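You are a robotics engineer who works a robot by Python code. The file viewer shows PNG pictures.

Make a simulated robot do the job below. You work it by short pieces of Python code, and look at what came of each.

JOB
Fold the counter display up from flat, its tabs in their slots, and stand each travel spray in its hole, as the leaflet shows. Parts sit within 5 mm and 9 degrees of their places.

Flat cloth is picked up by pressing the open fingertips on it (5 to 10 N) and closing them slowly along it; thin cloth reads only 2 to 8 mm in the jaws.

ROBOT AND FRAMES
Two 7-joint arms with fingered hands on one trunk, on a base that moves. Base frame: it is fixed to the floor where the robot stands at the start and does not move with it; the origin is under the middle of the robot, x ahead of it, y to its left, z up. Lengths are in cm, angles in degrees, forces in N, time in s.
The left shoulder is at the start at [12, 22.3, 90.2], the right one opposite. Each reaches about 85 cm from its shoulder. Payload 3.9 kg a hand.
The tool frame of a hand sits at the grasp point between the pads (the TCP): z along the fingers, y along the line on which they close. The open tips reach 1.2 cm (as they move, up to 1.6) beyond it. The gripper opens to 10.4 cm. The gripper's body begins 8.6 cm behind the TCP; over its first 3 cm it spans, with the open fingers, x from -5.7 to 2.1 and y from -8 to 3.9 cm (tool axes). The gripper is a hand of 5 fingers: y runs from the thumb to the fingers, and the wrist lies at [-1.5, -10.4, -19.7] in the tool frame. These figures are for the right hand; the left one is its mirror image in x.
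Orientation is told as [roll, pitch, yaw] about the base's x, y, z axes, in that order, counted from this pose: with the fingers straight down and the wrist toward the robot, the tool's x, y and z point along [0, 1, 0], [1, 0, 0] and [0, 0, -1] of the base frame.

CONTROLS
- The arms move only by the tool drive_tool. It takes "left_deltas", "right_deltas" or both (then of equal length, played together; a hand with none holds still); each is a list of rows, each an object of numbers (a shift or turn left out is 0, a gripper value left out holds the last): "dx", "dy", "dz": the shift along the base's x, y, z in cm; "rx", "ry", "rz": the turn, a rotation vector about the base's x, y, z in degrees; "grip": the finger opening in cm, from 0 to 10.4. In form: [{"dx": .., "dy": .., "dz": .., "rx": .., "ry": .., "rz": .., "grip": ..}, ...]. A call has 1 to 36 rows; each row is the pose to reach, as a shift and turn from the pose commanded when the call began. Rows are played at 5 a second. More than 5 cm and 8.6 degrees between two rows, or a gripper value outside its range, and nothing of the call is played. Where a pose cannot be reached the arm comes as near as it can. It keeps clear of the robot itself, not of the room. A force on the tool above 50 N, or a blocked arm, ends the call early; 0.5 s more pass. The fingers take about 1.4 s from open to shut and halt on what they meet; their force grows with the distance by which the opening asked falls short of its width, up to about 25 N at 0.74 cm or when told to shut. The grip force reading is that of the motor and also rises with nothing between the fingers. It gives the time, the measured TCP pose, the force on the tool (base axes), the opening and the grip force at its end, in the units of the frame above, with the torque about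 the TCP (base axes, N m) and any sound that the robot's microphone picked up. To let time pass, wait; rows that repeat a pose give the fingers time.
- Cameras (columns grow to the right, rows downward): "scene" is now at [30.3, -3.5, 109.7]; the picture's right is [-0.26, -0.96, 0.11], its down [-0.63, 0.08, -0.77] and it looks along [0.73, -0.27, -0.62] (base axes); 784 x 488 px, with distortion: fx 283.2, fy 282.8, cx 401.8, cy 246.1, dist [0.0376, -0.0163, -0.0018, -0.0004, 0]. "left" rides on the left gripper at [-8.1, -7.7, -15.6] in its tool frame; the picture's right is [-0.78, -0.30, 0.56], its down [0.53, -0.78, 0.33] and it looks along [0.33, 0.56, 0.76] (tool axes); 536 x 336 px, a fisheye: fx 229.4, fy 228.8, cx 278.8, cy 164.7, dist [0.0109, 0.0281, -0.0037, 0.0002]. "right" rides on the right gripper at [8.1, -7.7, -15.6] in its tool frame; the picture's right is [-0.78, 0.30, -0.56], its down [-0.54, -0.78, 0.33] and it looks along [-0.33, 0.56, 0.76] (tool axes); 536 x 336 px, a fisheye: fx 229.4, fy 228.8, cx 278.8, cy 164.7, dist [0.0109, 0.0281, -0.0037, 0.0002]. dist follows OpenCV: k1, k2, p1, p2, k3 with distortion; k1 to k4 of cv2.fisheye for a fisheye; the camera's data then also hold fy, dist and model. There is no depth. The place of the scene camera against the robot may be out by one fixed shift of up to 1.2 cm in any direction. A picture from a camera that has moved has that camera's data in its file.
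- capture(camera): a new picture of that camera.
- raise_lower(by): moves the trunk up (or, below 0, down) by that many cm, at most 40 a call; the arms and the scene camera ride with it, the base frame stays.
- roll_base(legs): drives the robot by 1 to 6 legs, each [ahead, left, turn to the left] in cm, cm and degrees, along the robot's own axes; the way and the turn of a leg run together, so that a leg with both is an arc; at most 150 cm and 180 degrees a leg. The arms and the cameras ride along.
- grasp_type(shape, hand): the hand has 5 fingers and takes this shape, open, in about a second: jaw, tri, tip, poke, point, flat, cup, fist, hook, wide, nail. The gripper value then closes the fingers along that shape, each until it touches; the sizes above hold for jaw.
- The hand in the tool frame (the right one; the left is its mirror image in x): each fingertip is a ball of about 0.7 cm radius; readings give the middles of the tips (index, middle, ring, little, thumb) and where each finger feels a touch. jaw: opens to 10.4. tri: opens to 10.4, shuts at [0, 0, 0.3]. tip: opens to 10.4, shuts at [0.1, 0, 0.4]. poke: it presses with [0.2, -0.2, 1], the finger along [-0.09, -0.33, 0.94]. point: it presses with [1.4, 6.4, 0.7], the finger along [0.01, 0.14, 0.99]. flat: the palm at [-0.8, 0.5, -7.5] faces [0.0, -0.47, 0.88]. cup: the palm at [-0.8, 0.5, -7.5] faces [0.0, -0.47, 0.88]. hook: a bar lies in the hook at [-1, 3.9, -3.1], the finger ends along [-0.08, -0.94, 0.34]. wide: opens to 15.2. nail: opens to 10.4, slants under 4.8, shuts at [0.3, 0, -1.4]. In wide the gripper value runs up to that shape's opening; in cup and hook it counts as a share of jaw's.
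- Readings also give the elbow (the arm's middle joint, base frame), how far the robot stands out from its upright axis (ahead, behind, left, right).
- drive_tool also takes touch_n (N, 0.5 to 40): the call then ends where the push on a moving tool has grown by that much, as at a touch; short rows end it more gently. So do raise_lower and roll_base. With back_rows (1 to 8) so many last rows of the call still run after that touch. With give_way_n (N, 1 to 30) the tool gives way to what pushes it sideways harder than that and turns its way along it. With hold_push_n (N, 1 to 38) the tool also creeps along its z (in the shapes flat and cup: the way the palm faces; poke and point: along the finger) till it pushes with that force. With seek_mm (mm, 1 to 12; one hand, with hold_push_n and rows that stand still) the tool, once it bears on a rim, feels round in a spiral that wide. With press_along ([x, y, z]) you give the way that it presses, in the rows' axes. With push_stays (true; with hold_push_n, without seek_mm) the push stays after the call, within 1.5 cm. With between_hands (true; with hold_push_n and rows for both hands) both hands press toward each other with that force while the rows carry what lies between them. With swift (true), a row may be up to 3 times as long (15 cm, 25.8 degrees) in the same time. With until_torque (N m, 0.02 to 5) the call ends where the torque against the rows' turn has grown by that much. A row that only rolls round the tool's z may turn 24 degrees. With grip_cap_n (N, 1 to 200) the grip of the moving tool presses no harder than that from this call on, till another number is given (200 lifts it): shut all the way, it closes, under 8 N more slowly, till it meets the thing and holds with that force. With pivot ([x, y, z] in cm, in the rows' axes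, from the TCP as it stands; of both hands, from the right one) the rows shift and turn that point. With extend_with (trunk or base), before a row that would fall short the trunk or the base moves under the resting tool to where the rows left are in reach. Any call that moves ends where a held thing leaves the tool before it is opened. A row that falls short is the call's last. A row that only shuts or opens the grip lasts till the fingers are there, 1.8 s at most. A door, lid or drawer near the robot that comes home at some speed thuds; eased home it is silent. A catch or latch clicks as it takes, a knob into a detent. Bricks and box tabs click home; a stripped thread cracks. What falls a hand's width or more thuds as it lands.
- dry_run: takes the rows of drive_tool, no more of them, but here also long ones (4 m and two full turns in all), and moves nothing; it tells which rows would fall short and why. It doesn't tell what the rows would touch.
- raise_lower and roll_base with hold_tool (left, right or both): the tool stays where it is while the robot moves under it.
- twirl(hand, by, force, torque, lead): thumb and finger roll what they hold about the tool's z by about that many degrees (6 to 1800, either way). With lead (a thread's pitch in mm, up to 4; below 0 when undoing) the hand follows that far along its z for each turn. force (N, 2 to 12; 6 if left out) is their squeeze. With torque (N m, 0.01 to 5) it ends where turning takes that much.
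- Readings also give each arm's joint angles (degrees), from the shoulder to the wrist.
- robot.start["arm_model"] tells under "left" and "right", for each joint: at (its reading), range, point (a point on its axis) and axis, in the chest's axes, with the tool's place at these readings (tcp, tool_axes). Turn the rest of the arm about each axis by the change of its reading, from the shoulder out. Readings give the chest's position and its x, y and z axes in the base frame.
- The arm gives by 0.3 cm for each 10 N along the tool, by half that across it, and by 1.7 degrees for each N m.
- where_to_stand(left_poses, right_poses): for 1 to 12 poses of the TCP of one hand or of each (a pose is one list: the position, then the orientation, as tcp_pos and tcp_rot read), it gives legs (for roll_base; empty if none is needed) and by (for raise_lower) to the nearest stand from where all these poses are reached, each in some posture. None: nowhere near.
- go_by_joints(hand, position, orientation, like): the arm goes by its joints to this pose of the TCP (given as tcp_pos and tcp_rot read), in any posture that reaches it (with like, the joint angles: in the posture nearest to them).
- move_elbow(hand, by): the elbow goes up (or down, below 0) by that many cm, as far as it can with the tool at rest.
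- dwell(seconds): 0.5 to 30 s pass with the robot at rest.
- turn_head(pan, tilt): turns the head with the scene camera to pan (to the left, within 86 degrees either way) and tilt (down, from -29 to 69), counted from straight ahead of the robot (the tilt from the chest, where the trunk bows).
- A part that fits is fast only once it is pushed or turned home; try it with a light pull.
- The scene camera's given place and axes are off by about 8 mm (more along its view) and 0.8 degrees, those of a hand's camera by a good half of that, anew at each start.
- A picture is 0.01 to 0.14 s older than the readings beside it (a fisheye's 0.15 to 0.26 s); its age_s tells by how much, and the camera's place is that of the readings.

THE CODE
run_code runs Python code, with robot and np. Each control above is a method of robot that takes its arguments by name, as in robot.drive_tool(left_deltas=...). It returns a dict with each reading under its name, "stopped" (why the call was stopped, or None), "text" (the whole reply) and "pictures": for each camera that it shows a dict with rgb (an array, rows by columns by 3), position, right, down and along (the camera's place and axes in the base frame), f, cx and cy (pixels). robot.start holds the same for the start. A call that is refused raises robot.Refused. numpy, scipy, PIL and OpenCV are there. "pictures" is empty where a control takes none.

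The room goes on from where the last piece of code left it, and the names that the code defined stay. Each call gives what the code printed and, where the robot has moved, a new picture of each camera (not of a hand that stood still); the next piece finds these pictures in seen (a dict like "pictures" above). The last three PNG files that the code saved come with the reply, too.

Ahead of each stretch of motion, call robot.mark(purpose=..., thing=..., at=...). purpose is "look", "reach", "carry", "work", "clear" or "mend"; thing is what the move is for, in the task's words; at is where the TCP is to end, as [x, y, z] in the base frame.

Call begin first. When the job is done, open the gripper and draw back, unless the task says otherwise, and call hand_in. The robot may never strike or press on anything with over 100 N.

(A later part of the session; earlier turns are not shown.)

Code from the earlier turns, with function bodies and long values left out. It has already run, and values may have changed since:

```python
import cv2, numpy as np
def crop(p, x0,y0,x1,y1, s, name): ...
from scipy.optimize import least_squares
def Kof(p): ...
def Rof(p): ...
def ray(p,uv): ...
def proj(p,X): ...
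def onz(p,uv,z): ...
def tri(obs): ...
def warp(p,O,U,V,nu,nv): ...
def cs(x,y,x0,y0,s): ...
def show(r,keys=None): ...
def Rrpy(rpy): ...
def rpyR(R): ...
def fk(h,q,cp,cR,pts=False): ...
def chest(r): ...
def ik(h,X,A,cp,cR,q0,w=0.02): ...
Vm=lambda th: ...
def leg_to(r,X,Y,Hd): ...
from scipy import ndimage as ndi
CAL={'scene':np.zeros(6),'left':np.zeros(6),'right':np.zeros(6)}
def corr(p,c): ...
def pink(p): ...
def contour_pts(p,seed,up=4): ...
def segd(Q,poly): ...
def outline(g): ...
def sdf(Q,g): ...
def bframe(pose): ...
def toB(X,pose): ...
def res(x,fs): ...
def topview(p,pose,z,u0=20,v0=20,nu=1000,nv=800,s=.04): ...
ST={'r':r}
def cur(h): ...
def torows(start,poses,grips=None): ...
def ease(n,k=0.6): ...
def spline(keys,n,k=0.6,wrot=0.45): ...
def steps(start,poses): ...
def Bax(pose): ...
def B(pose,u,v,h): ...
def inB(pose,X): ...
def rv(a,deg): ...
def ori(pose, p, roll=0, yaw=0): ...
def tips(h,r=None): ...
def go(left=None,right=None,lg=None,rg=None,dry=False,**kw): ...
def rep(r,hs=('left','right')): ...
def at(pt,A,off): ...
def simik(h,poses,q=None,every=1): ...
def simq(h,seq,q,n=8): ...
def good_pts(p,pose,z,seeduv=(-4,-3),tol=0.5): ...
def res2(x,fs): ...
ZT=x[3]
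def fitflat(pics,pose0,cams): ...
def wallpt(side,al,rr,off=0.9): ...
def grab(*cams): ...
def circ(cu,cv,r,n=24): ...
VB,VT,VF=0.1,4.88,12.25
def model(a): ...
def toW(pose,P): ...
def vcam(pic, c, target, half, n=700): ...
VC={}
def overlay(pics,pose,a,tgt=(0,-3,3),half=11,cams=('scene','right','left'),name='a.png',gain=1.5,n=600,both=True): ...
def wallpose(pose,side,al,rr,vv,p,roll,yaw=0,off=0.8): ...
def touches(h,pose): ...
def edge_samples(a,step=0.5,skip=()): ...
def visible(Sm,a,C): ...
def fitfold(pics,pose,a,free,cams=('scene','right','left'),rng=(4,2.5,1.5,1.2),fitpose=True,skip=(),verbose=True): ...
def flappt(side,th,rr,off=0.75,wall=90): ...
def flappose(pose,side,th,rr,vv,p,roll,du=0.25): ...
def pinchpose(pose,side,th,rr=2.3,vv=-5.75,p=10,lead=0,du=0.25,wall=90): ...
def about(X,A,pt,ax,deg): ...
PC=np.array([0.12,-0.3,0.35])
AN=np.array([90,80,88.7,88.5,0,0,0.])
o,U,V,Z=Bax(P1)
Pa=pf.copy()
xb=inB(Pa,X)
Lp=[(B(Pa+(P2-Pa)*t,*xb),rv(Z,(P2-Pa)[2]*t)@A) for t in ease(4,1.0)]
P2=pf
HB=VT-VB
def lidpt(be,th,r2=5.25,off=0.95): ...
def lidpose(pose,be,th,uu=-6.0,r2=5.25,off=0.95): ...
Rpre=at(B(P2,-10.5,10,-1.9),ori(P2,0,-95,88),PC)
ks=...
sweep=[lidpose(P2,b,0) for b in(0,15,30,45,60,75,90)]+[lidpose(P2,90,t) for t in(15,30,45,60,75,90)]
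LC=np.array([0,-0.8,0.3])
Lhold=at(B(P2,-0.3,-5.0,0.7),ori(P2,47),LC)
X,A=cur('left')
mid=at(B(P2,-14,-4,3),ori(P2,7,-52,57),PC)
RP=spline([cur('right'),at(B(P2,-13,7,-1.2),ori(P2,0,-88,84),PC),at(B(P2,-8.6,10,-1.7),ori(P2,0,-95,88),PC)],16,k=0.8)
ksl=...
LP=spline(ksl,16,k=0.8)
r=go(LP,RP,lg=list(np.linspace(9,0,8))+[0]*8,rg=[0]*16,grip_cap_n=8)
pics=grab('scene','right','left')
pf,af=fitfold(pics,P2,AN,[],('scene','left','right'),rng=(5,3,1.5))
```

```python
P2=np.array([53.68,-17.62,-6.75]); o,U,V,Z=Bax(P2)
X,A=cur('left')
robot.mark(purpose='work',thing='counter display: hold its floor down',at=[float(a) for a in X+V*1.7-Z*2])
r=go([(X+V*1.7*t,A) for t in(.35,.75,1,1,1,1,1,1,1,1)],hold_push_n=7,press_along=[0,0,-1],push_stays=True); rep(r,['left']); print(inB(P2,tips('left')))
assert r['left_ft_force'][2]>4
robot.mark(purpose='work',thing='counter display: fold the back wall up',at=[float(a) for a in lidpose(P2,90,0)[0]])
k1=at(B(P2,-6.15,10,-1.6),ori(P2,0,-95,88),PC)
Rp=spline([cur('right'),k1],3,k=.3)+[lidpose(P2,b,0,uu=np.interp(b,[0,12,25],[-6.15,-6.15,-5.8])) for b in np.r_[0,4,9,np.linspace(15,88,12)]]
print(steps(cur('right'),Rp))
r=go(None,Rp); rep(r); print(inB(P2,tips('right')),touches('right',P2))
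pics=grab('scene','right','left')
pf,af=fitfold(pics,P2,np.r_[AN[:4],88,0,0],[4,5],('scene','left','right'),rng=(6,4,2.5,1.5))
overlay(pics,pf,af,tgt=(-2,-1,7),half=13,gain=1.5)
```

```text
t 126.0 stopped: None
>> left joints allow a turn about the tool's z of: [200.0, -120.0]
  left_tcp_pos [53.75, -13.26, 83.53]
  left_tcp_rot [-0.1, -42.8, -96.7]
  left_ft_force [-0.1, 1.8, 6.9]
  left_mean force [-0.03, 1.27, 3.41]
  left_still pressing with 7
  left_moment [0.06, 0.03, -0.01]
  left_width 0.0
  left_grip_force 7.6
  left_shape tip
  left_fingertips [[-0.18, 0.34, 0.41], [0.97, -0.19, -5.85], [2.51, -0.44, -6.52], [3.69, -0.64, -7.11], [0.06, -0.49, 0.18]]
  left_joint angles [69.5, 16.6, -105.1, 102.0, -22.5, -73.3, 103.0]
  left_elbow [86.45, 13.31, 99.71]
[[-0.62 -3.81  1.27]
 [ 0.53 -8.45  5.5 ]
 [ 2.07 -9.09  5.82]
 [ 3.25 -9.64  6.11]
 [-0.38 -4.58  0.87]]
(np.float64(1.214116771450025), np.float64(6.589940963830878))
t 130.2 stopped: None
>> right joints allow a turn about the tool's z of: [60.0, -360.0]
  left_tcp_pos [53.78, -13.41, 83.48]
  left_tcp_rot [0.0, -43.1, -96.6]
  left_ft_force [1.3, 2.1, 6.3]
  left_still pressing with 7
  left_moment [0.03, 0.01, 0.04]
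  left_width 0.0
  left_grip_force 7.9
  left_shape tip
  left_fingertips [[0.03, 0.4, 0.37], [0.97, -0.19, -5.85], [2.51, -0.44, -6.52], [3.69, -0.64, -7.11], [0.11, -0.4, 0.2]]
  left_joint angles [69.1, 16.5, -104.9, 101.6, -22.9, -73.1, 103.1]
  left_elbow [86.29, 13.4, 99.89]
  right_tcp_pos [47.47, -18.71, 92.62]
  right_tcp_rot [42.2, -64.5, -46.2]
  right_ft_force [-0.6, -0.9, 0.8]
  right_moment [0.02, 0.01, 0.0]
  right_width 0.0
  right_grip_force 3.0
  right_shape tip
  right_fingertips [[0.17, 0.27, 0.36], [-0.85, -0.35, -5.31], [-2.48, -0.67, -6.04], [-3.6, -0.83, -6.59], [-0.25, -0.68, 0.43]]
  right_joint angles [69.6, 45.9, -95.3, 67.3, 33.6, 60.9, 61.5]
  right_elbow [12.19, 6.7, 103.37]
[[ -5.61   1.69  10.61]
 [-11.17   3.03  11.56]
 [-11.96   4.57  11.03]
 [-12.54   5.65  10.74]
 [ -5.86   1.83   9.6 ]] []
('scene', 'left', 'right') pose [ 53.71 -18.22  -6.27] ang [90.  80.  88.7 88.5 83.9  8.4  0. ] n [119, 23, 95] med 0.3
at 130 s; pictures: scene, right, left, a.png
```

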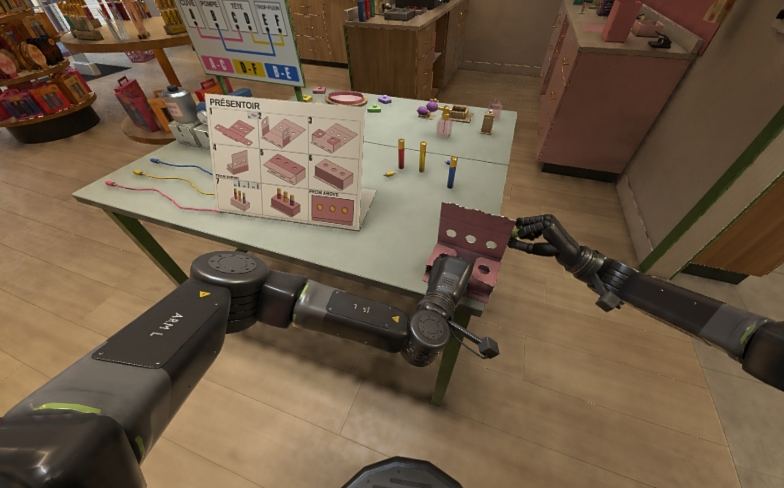

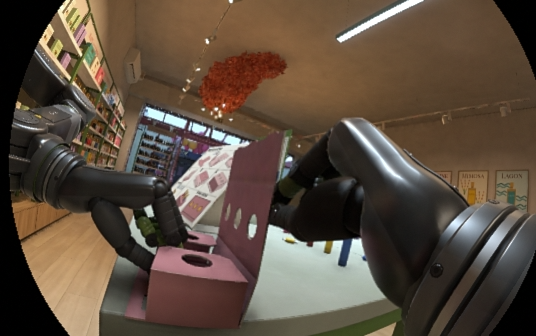

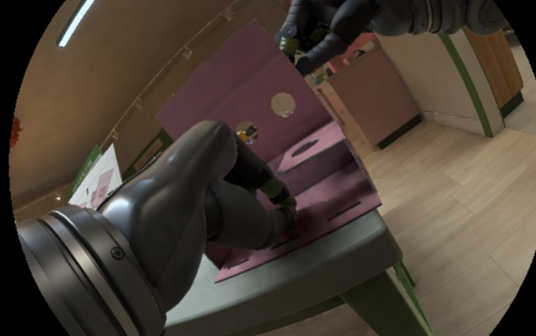

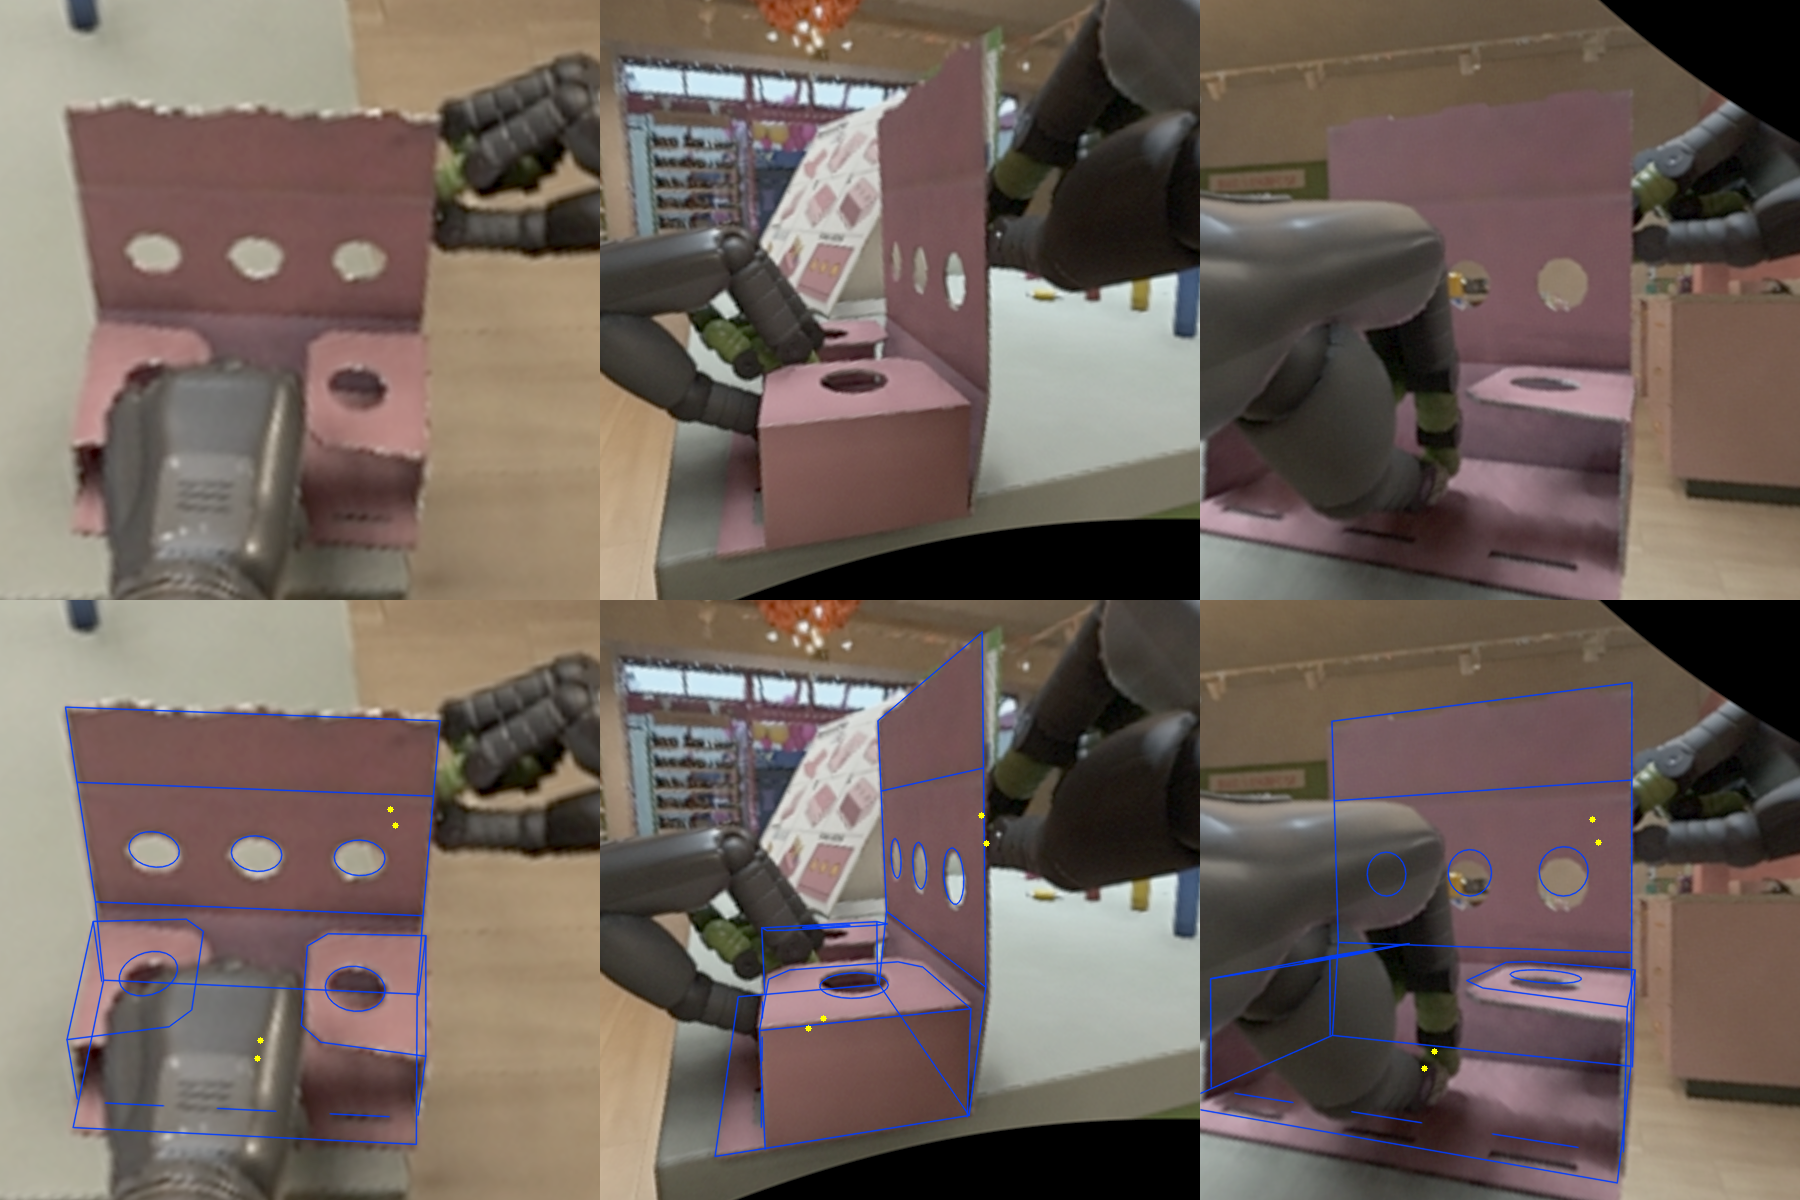

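```python
P2=np.array([53.71,-18.1,-6.4]); HB=4.62
Rp=[lidpose(P2,90,t,uu=-5.7,r2=5.3) for t in np.linspace(3,52,9)]; print(steps(cur('right'),Rp))
robot.mark(purpose='work',thing='counter display: fold the top over',at=[float(a) for a in lidpose(P2,90,88)[0]])
r=go(None,Rp); rep(r); print(inB(P2,tips('right')),touches('right',P2))
pics=grab('scene','right','left')
pf,af=fitfold(pics,P2,np.r_[AN[:4],89,50,0],[4,5],('scene','left','right'),rng=(6,4,2.5,1.5))
overlay(pics,pf,af,tgt=(-2,-4,6),half=11,gain=1.8)
```

```text
(np.float64(0.5886541809599213), np.float64(2.860933627386998))
t 132.6 stopped: None
>> right joints allow a turn about the tool's z of: [40.0, -250.0]
  left_tcp_pos [53.75, -13.41, 83.47]
  left_tcp_rot [-0.1, -43.1, -96.6]
  left_ft_force [0.5, 2.6, 6.8]
  left_still pressing with 7
  left_moment [0.03, 0.0, -0.02]
  left_width 0.0
  left_grip_force 8.2
  left_shape tip
  left_fingertips [[0.03, 0.4, 0.37], [0.97, -0.19, -5.85], [2.51, -0.44, -6.52], [3.69, -0.64, -7.11], [0.11, -0.4, 0.2]]
  left_joint angles [69.2, 16.5, -104.9, 101.6, -22.9, -73.1, 103.0]
  left_elbow [86.17, 13.56, 99.85]
  right_tcp_pos [48.14, -13.93, 91.26]
  right_tcp_rot [1.4, -61.5, -13.2]
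  right_ft_force [1.2, -1.7, 0.8]
  right_moment [-0.01, -0.02, -0.01]
  right_width 0.0
  right_grip_force 7.7
  right_shape tip
  right_fingertips [[0.17, 0.27, 0.36], [-0.93, -0.38, -4.91], [-2.53, -0.67, -5.67], [-3.74, -0.83, -6.3], [-0.25, -0.68, 0.43]]
  right_joint angles [69.9, 55.2, -95.3, 87.5, 30.2, 45.5, 41.6]
  right_elbow [7.68, 9.58, 105.21]
[[ -5.54  -3.65   9.13]
 [-10.57  -3.01  11.06]
 [-11.53  -1.5   11.15]
 [-12.27  -0.35  11.3 ]
 [ -5.97  -3.28   8.26]] []
('scene', 'left', 'right') pose [ 53.71 -18.1   -5.82] ang [90.  80.  88.7 88.5 91.1 44.5  0. ] n [89, 1, 23] med 0.2
at 133 s; pictures: scene, right, a.png
```

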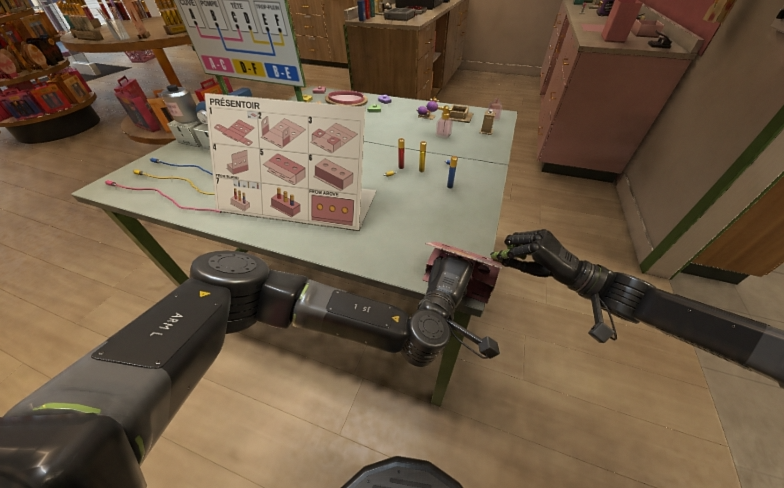

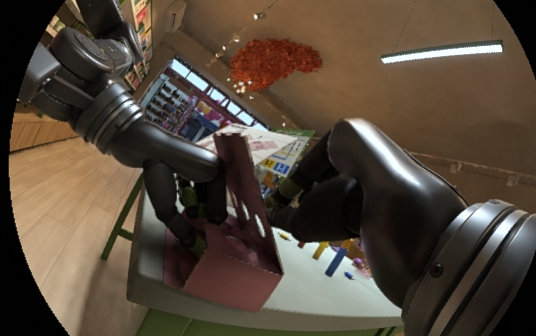

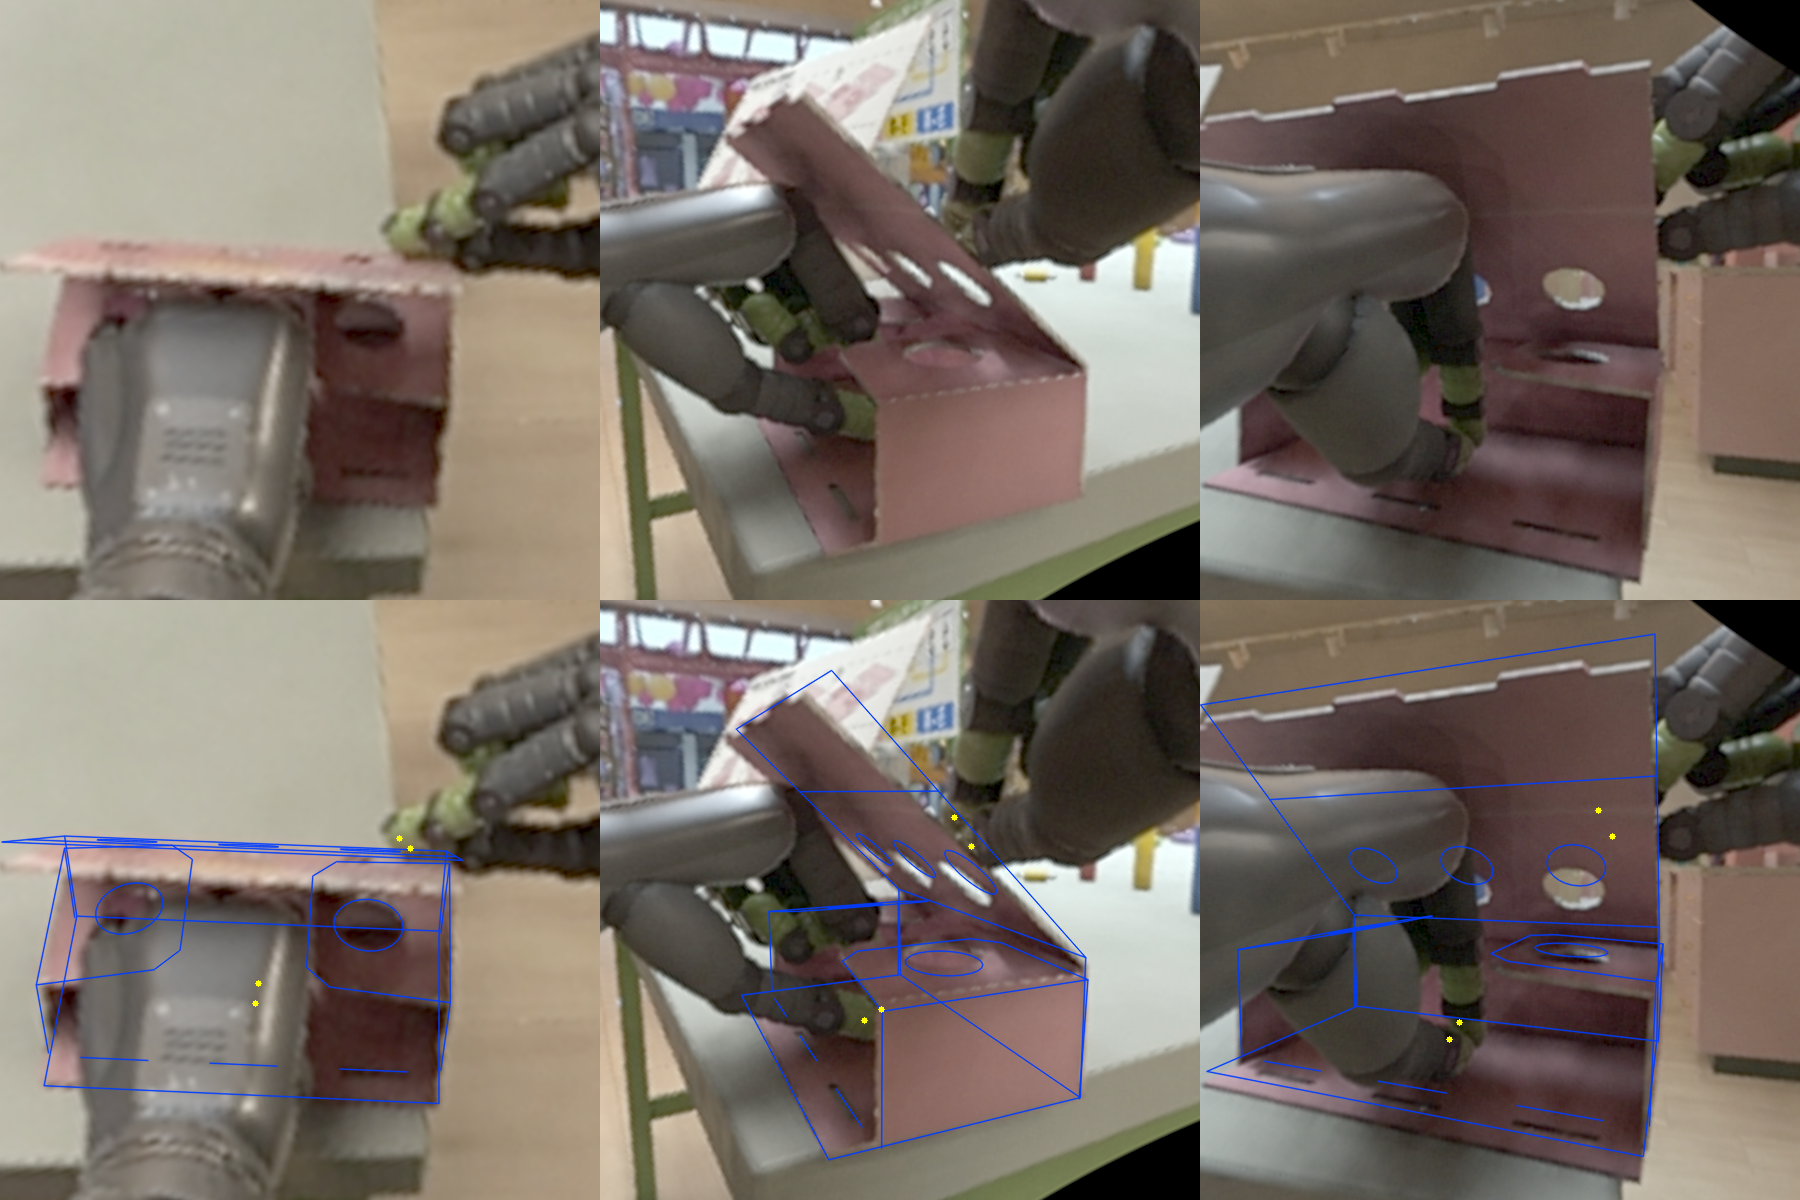

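```python
P2=np.array([53.71,-18.1,-6.0]); o,U,V,Z=Bax(P2); HB=4.55; VT0=VT
X,A=cur('left')
Lp=[(X-V*a_+Z*b_,A) for a_,b_ in[(0.2,.45),(1.5,.6),(3.6,.6),(6.1,.6),(8.5,.7),(10.3,1.3),(11.2,3.0),(11.2,5.2)]]
LI=np.array([0,2.6,0.35])
Ltop=at(B(P2,0.6,-0.9,7.0),ori(P2,96),LI)
Lp+=spline([Lp[-1],at(B(P2,0.3,-10,9.2),ori(P2,70),LC),Ltop],11,k=0.4)
ths=[54,57,61,66,72,78,83,85]+[85]*11
Rp=[lidpose(P2,90,t,uu=-5.7,r2=np.interp(t,[52,85],[5.3,5.2]),off=0.95) for t in ths]
print(steps(cur('left'),Lp),steps(cur('right'),Rp))
d=go(Lp,Rp,dry=True); assert 'every row' in d['text']
robot.mark(purpose='work',thing='counter display: fold the top over',at=[float(a) for a in Rp[-1][0]])
r=go(Lp,Rp,lg=[0]*8+list(np.linspace(.6,3.8,7))+[3.8]*4); rep(r); print(inB(P2,tips('left')),inB(P2,tips('right')),touches('right',P2))
pics=grab('scene','right','left')
pf,af=fitfold(pics,P2,np.r_[90,85,88.7,88.5,89,85,0],[4,5],('scene','left','right'),rng=(6,4,2.5,1.5))
overlay(pics,pf,af,tgt=(-2,-5,4),half=11,gain=1.8)
```

```text
(np.float64(2.499999999999999), np.float64(5.349588817047863)) (np.float64(0.5580025778788525), np.float64(2.0874930941042846))
every row is in reach
left fingertips at the last pose, as now bent (base frame): [[54.7, -15.1, 89.0], [55.6, -15.1, 95.2], [57.3, -15.2, 95.9], [58.5, -15.2, 96.5], [54.9, -14.2, 89.3]]
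right fingertips at the last pose, as now bent (base frame): [[49.0, -12.5, 88.5], [44.4, -12.0, 91.0], [43.1, -13.2, 91.5], [42.3, -14.1, 91.9], [48.3, -12.9, 87.8]]
t 139.2 stopped: None
>> left joints allow a turn about the tool's z of: [100.0, -80.0]
>> right joints allow a turn about the tool's z of: [30.0, -240.0]
  left_tcp_pos [54.86, -14.75, 89.49]
  left_tcp_rot [0.2, 6.4, -96.2]
  left_ft_force [-0.4, 0.0, 0.3]
  left_moment [0.0, -0.03, -0.04]
  left_width 3.95
  left_grip_force 0.1
  left_shape tip
  left_fingertips [[-0.06, 2.61, 0.45], [0.87, -0.24, -4.68], [2.56, -0.7, -5.62], [3.6, -0.81, -6.17], [0.04, -2.61, 0.24]]
  left_joint angles [83.9, 9.6, -82.3, 83.1, 53.7, -77.7, 57.4]
  left_elbow [82.62, 9.37, 108.16]
  right_tcp_pos [48.46, -12.64, 88.45]
  right_tcp_rot [-15.2, -54.8, -3.2]
  right_ft_force [-0.4, -0.5, -0.2]
  right_moment [-0.02, 0.0, 0.01]
  right_width 0.0
  right_grip_force 8.2
  right_shape tip
  right_fingertips [[0.17, 0.27, 0.36], [-0.95, -0.41, -4.69], [-2.5, -0.66, -5.62], [-3.7, -0.78, -6.22], [-0.21, -0.71, 0.39]]
  right_joint angles [66.0, 57.5, -92.9, 94.3, 29.3, 35.5, 29.0]
  right_elbow [6.83, 10.79, 104.63]
[[ 0.73 -0.91  6.56]
 [ 1.65 -3.17 11.98]
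 [ 3.33 -3.51 12.97]
 [ 4.37 -3.56 13.53]
 [ 0.84 -6.07  7.35]] [[ -5.32  -4.97   6.25]
 [ -9.94  -4.99   8.67]
 [-11.09  -3.68   9.22]
 [-11.84  -2.64   9.64]
 [ -5.92  -4.57   5.49]] []
('scene', 'left', 'right') pose [ 52.96 -18.13  -9.46] ang [90.  85.  88.7 88.5 86.7 88.   0. ] n [16, 5, 8] med 0.15
at 139 s; pictures: scene, right, left, a.png
```

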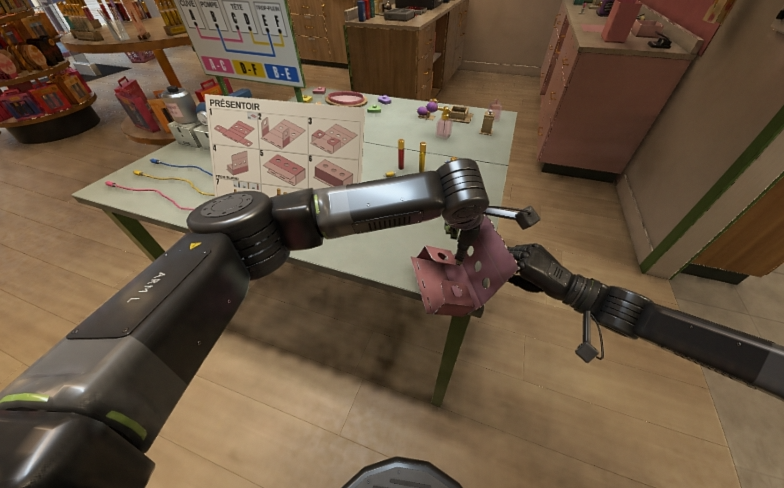

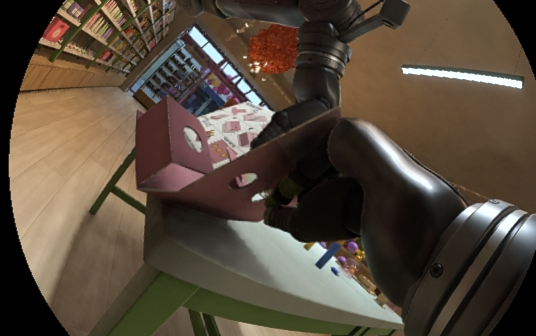

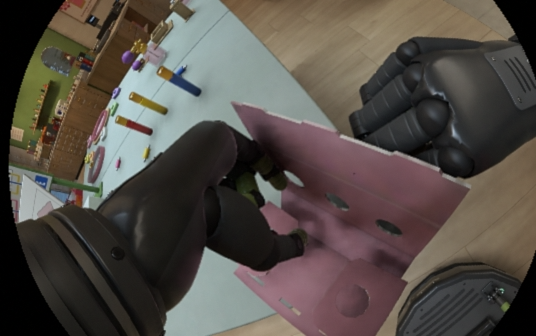

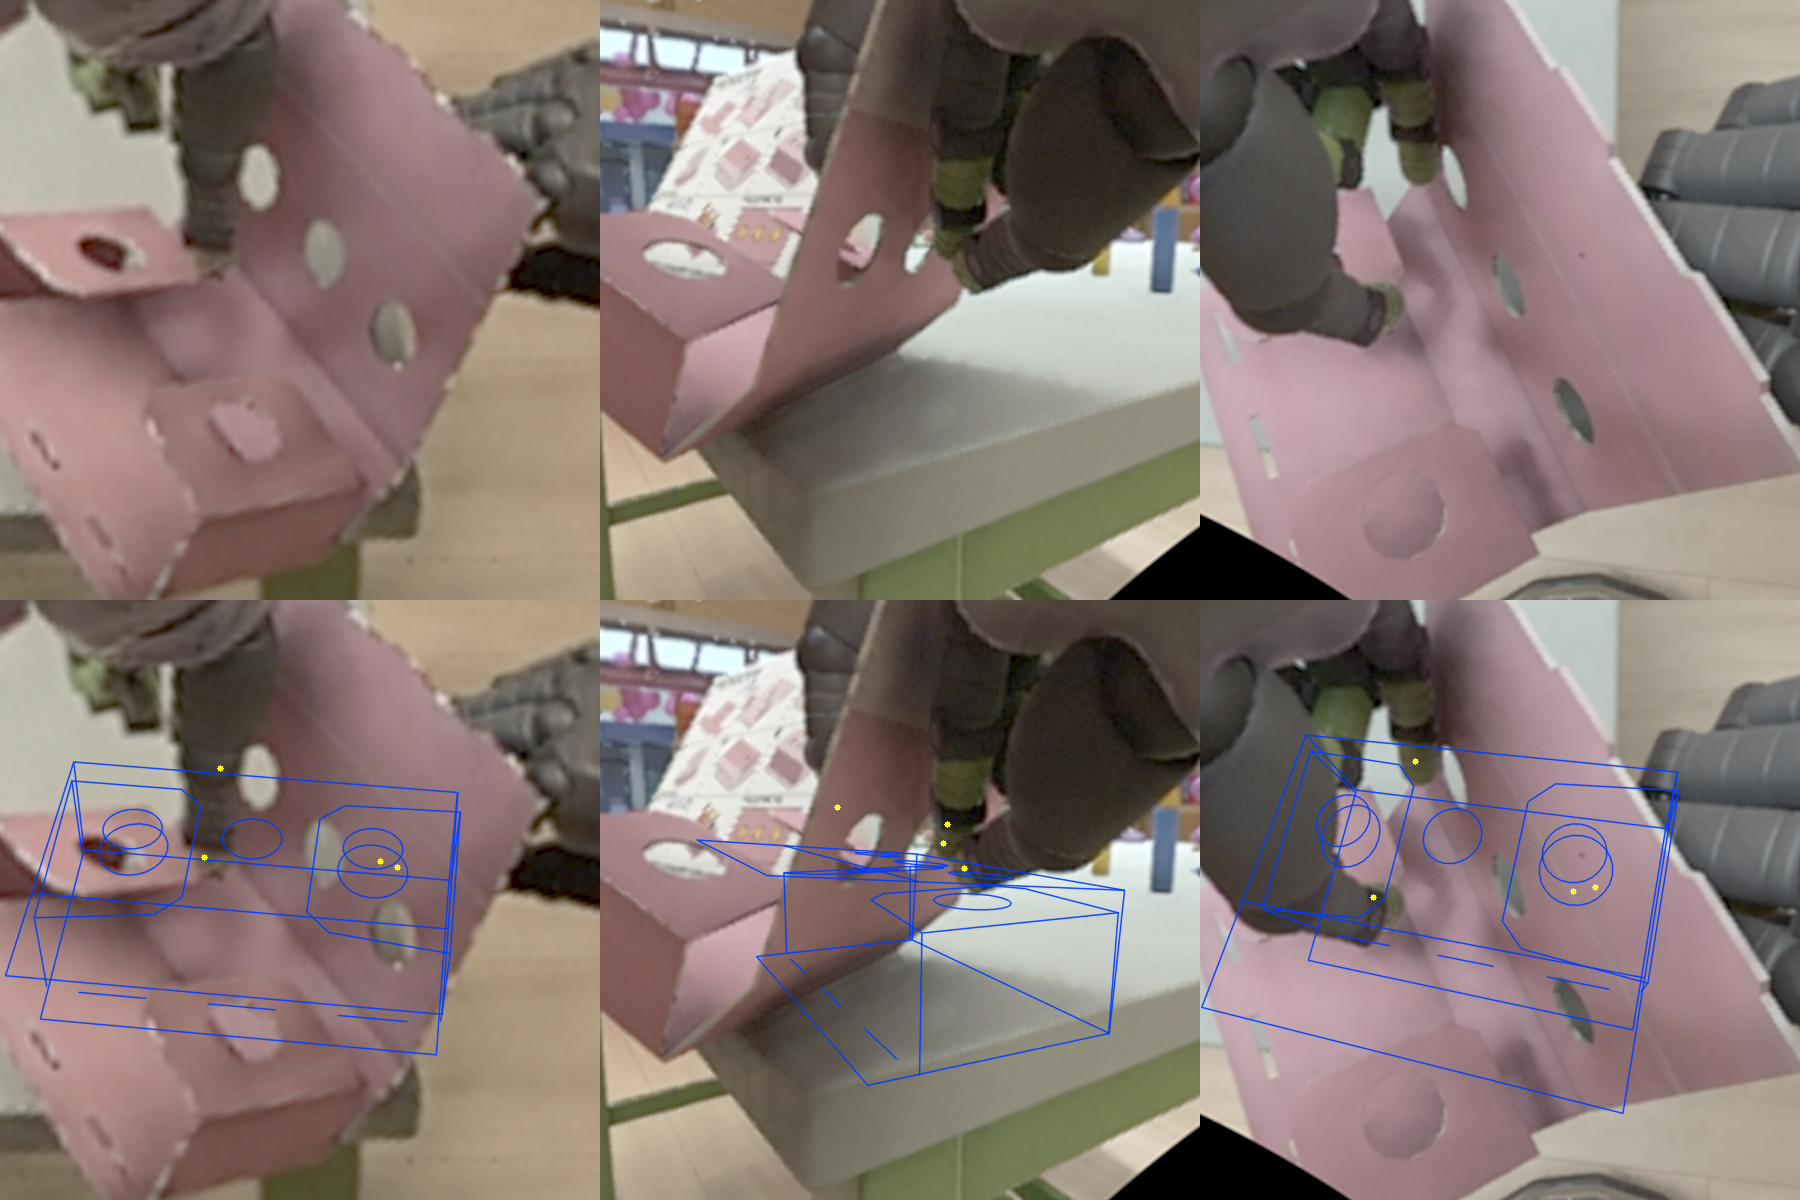

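```python
def mp(a,name):
    m=model(a)
    if name in('th0','th1','th2','holeL','holeR'): return m[name][:-1].mean(0)
    if name.startswith('slot'): return m[name].mean(0)
    k,i=name.split(':'); return m[k][int(i)]
def fitclick(clicks,pose,a,free):
    obs=[(VC[c][1],VC[c][0](uv),n) for c,n,uv in clicks]; a=np.array(a,float)
    def f(x):
        aa=a.copy(); aa[free]=x[3:]
        return np.concatenate([proj(p,toW(x[:3],mp(aa,n)))[0]-uv for p,uv,n in obs])
    s_=least_squares(f,np.r_[pose,a[free]],loss='soft_l1'); a[free]=s_.x[3:]
    print(s_.x[:3],a,s_.fun.round(1)); return s_.x[:3],a
VT=4.88
cl=[('scene','th2',(259,177)),('scene','th1',(324,255)),('scene','th0',(393,334)),('scene','holeL',(108,254)),('scene','holeR',(246,429)),('scene','slot1',(45,450)),('scene','slot0',(103,540)),('scene','front:2',(548,205)),
('left','th2',(254,177)),('left','th1',(309,285)),('left','th0',(374,410)),('left','holeR',(205,514)),('right','holeR',(84,258)),('right','th0',(260,248)),('right','base:3',(65,460)),('right','back:2',(153,388))]
pf,af=fitclick(cl,[57,-11,-60],[90,80,88.7,88.5,60,20,0],[4,5])
overlay(pics,pf,af,tgt=(0,0,4),half=14,gain=1.8)
print(toW(pf,model(af)['base'])); print(inB(pf,tips('left')),inB(pf,tips('right')))
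```

```text
[ 54.64 -10.98 -63.15] [90.   80.   88.7  88.5  40.88 40.07  0.  ] [  1.4  -0.5   0.8  -0.6   0.2   0.2  -5.8   4.  -10.    4.   -0.1   6.6  -0.3   8.8 -10.9  -0.2  -0.1  -4.5   0.1  -2.9   0.3  -0.2 -10.7   4.2
 -16.5   4.5  -1.2  -7.9  -0.5   3.1   4.2   0.1]
[[ 57.91 -17.65  82.19]
 [ 65.58 -13.77  82.19]
 [ 58.87  -0.51  82.19]
 [ 51.2   -4.39  82.19]
 [ 57.91 -17.65  82.19]]
[[ 5.57  2.94  6.56]
 [ 4.17  0.95 11.98]
 [ 4.79 -0.66 12.97]
 [ 5.32 -1.55 13.53]
 [ 1.29  0.04  7.35]] [[-1.13  5.82  6.25]
 [-3.65  9.69  8.67]
 [-3.17 11.36  9.22]
 [-2.71 12.56  9.64]
 [-1.12  6.54  5.49]]
at 139 s; pictures: a.png
```

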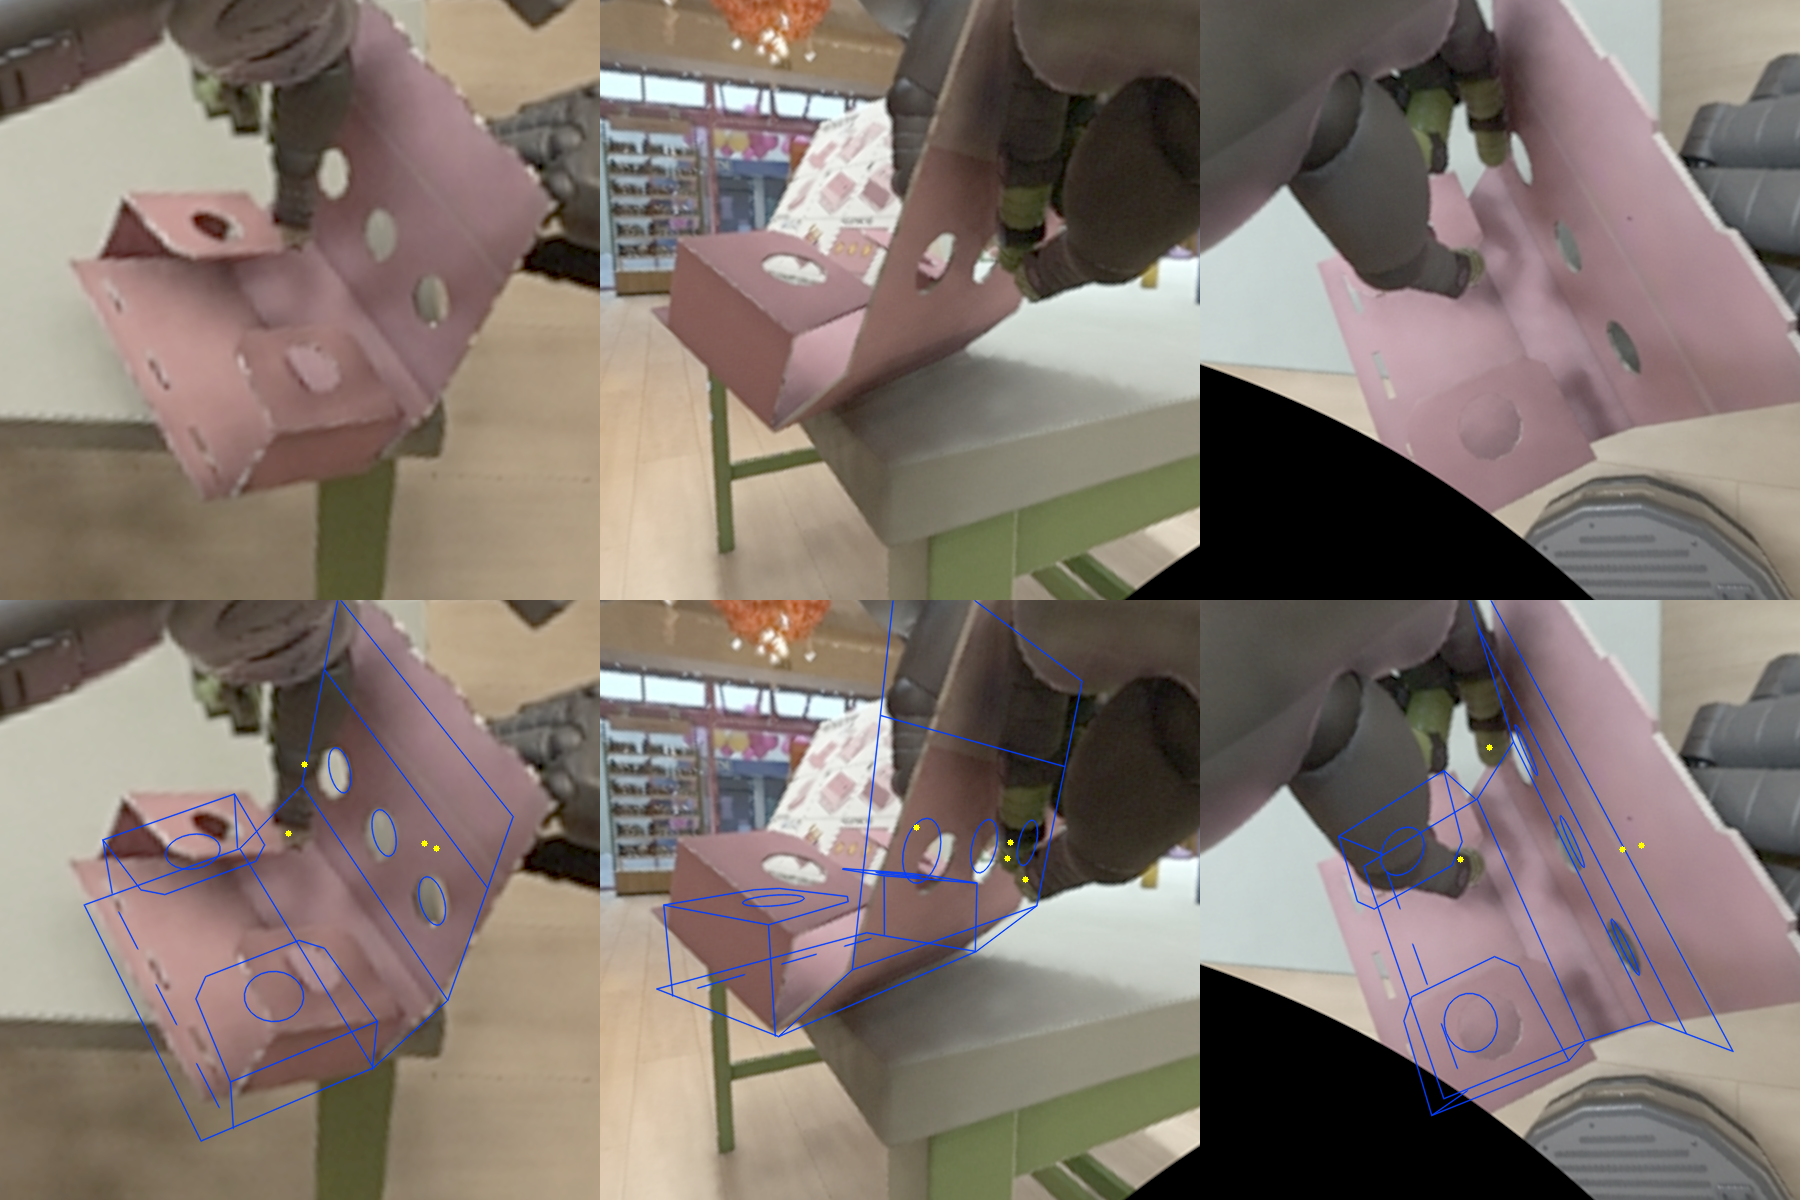

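```python
_model0=model
TILT=[0.]
def model(a):
    m=_model0(a[:7]); t=np.radians(a[7] if len(a)>7 else 0); c,s_=np.cos(t),np.sin(t)
    Rm=np.array([[1,0,0],[0,c,s_],[0,-s_,c]])
    return {k:(v-[0,VB,0])@Rm.T+[0,VB,0] for k,v in m.items()}
cl2=[(c,n,uv) for c,n,uv in [('scene','th2',(334,172)),('scene','th1',(381,235)),('scene','th0',(431,298)),('scene','holeL',(217,226)),('scene','holeR',(314,366)),('scene','slot1',(158,373)),('scene','slot0',(198,443)),('scene','slot2',(114,300)),('scene','base:1',(72,261)),('scene','base:2',(207,498)),('scene','front:2',(555,203)),
('left','th2',(320,158)),('left','th1',(368,246)),('left','th0',(424,347)),('left','holeR',(289,427)),('left','base:1',(118,263)),('right','holeR',(194,269)),('right','th0',(335,262)),('right','base:3',(178,431)),('right','back:2',(250,370)),('right','base:2',(52,311))]]
pf,af=fitclick(cl2,[55,-11,-62],[90,80,88.7,88.5,60,30,0,25],[4,5,7])
overlay(pics,pf,af,tgt=(0,0,4),half=14,gain=1.8)
for k in('base','back','top','front'): print(k,toW(pf,model(af)[k]).round(1).tolist())
print(inB(pf,tips('left')),inB(pf,tips('right')))
def com(a):
    m=model(a); tot=0;c=0
    for k,ar in (('base',127),('wallL',28),('wallR',28),('flapL',29),('flapR',29),('back',69),('top',98),('front',62)):
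        Pl=m[k][:-1] if k=='base' else m[k]; c=c+ar*Pl.mean(0); tot+=ar
    return c/tot
print('com',com(af),toW(pf,com(af)),'untilted',com(np.r_[af[:7],0]))
```

```text
[ 55.38 -10.53 -59.87] [90.   80.   88.7  88.5  65.04 29.75  0.   26.58] [-0.4  0.3  0.  -0.1  0.5  0.5  0.2  0.4 -1.1  0.3  0.9 -0.2  2.4  2.6  0.7 -0.4 -0.5  0.6  0.7  0.7 -1.2  0.5 -0.8 -2.4 -0.7 -4.  -0.5 -5.4 -1.7
 -7.2 -0.1 -0.4 -1.4  3.  -0.6 -0.8 -3.4 -1.9 -1.  -0.2 -1.5 -2.9]
base [[59.0, -17.0, 82.2], [65.7, -13.1, 86.0], [58.2, -0.3, 86.0], [51.6, -4.2, 82.2], [59.0, -17.0, 82.2]]
back [[59.0, -17.0, 82.2], [55.8, -18.9, 85.2], [48.3, -6.0, 85.2], [51.6, -4.2, 82.2]]
top [[55.8, -18.9, 85.2], [53.4, -20.3, 92.0], [46.0, -7.4, 92.0], [48.3, -6.0, 85.2]]
front [[53.4, -20.3, 92.0], [52.1, -21.0, 95.8], [44.7, -8.2, 95.8], [46.0, -7.4, 92.0]]
[[ 5.41  4.12  6.56]
 [ 4.13  2.05 11.98]
 [ 4.84  0.48 12.97]
 [ 5.42 -0.39 13.53]
 [ 1.3   0.98  7.35]] [[-1.44  6.61  6.25]
 [-4.18 10.33  8.67]
 [-3.8  12.03  9.22]
 [-3.4  13.24  9.64]
 [-1.47  7.33  5.49]]
com [-0.01  0.93  4.71] [ 54.57 -10.99  86.91] untilted [-0.01 -1.27  4.59]
at 139 s; pictures: a.png
```

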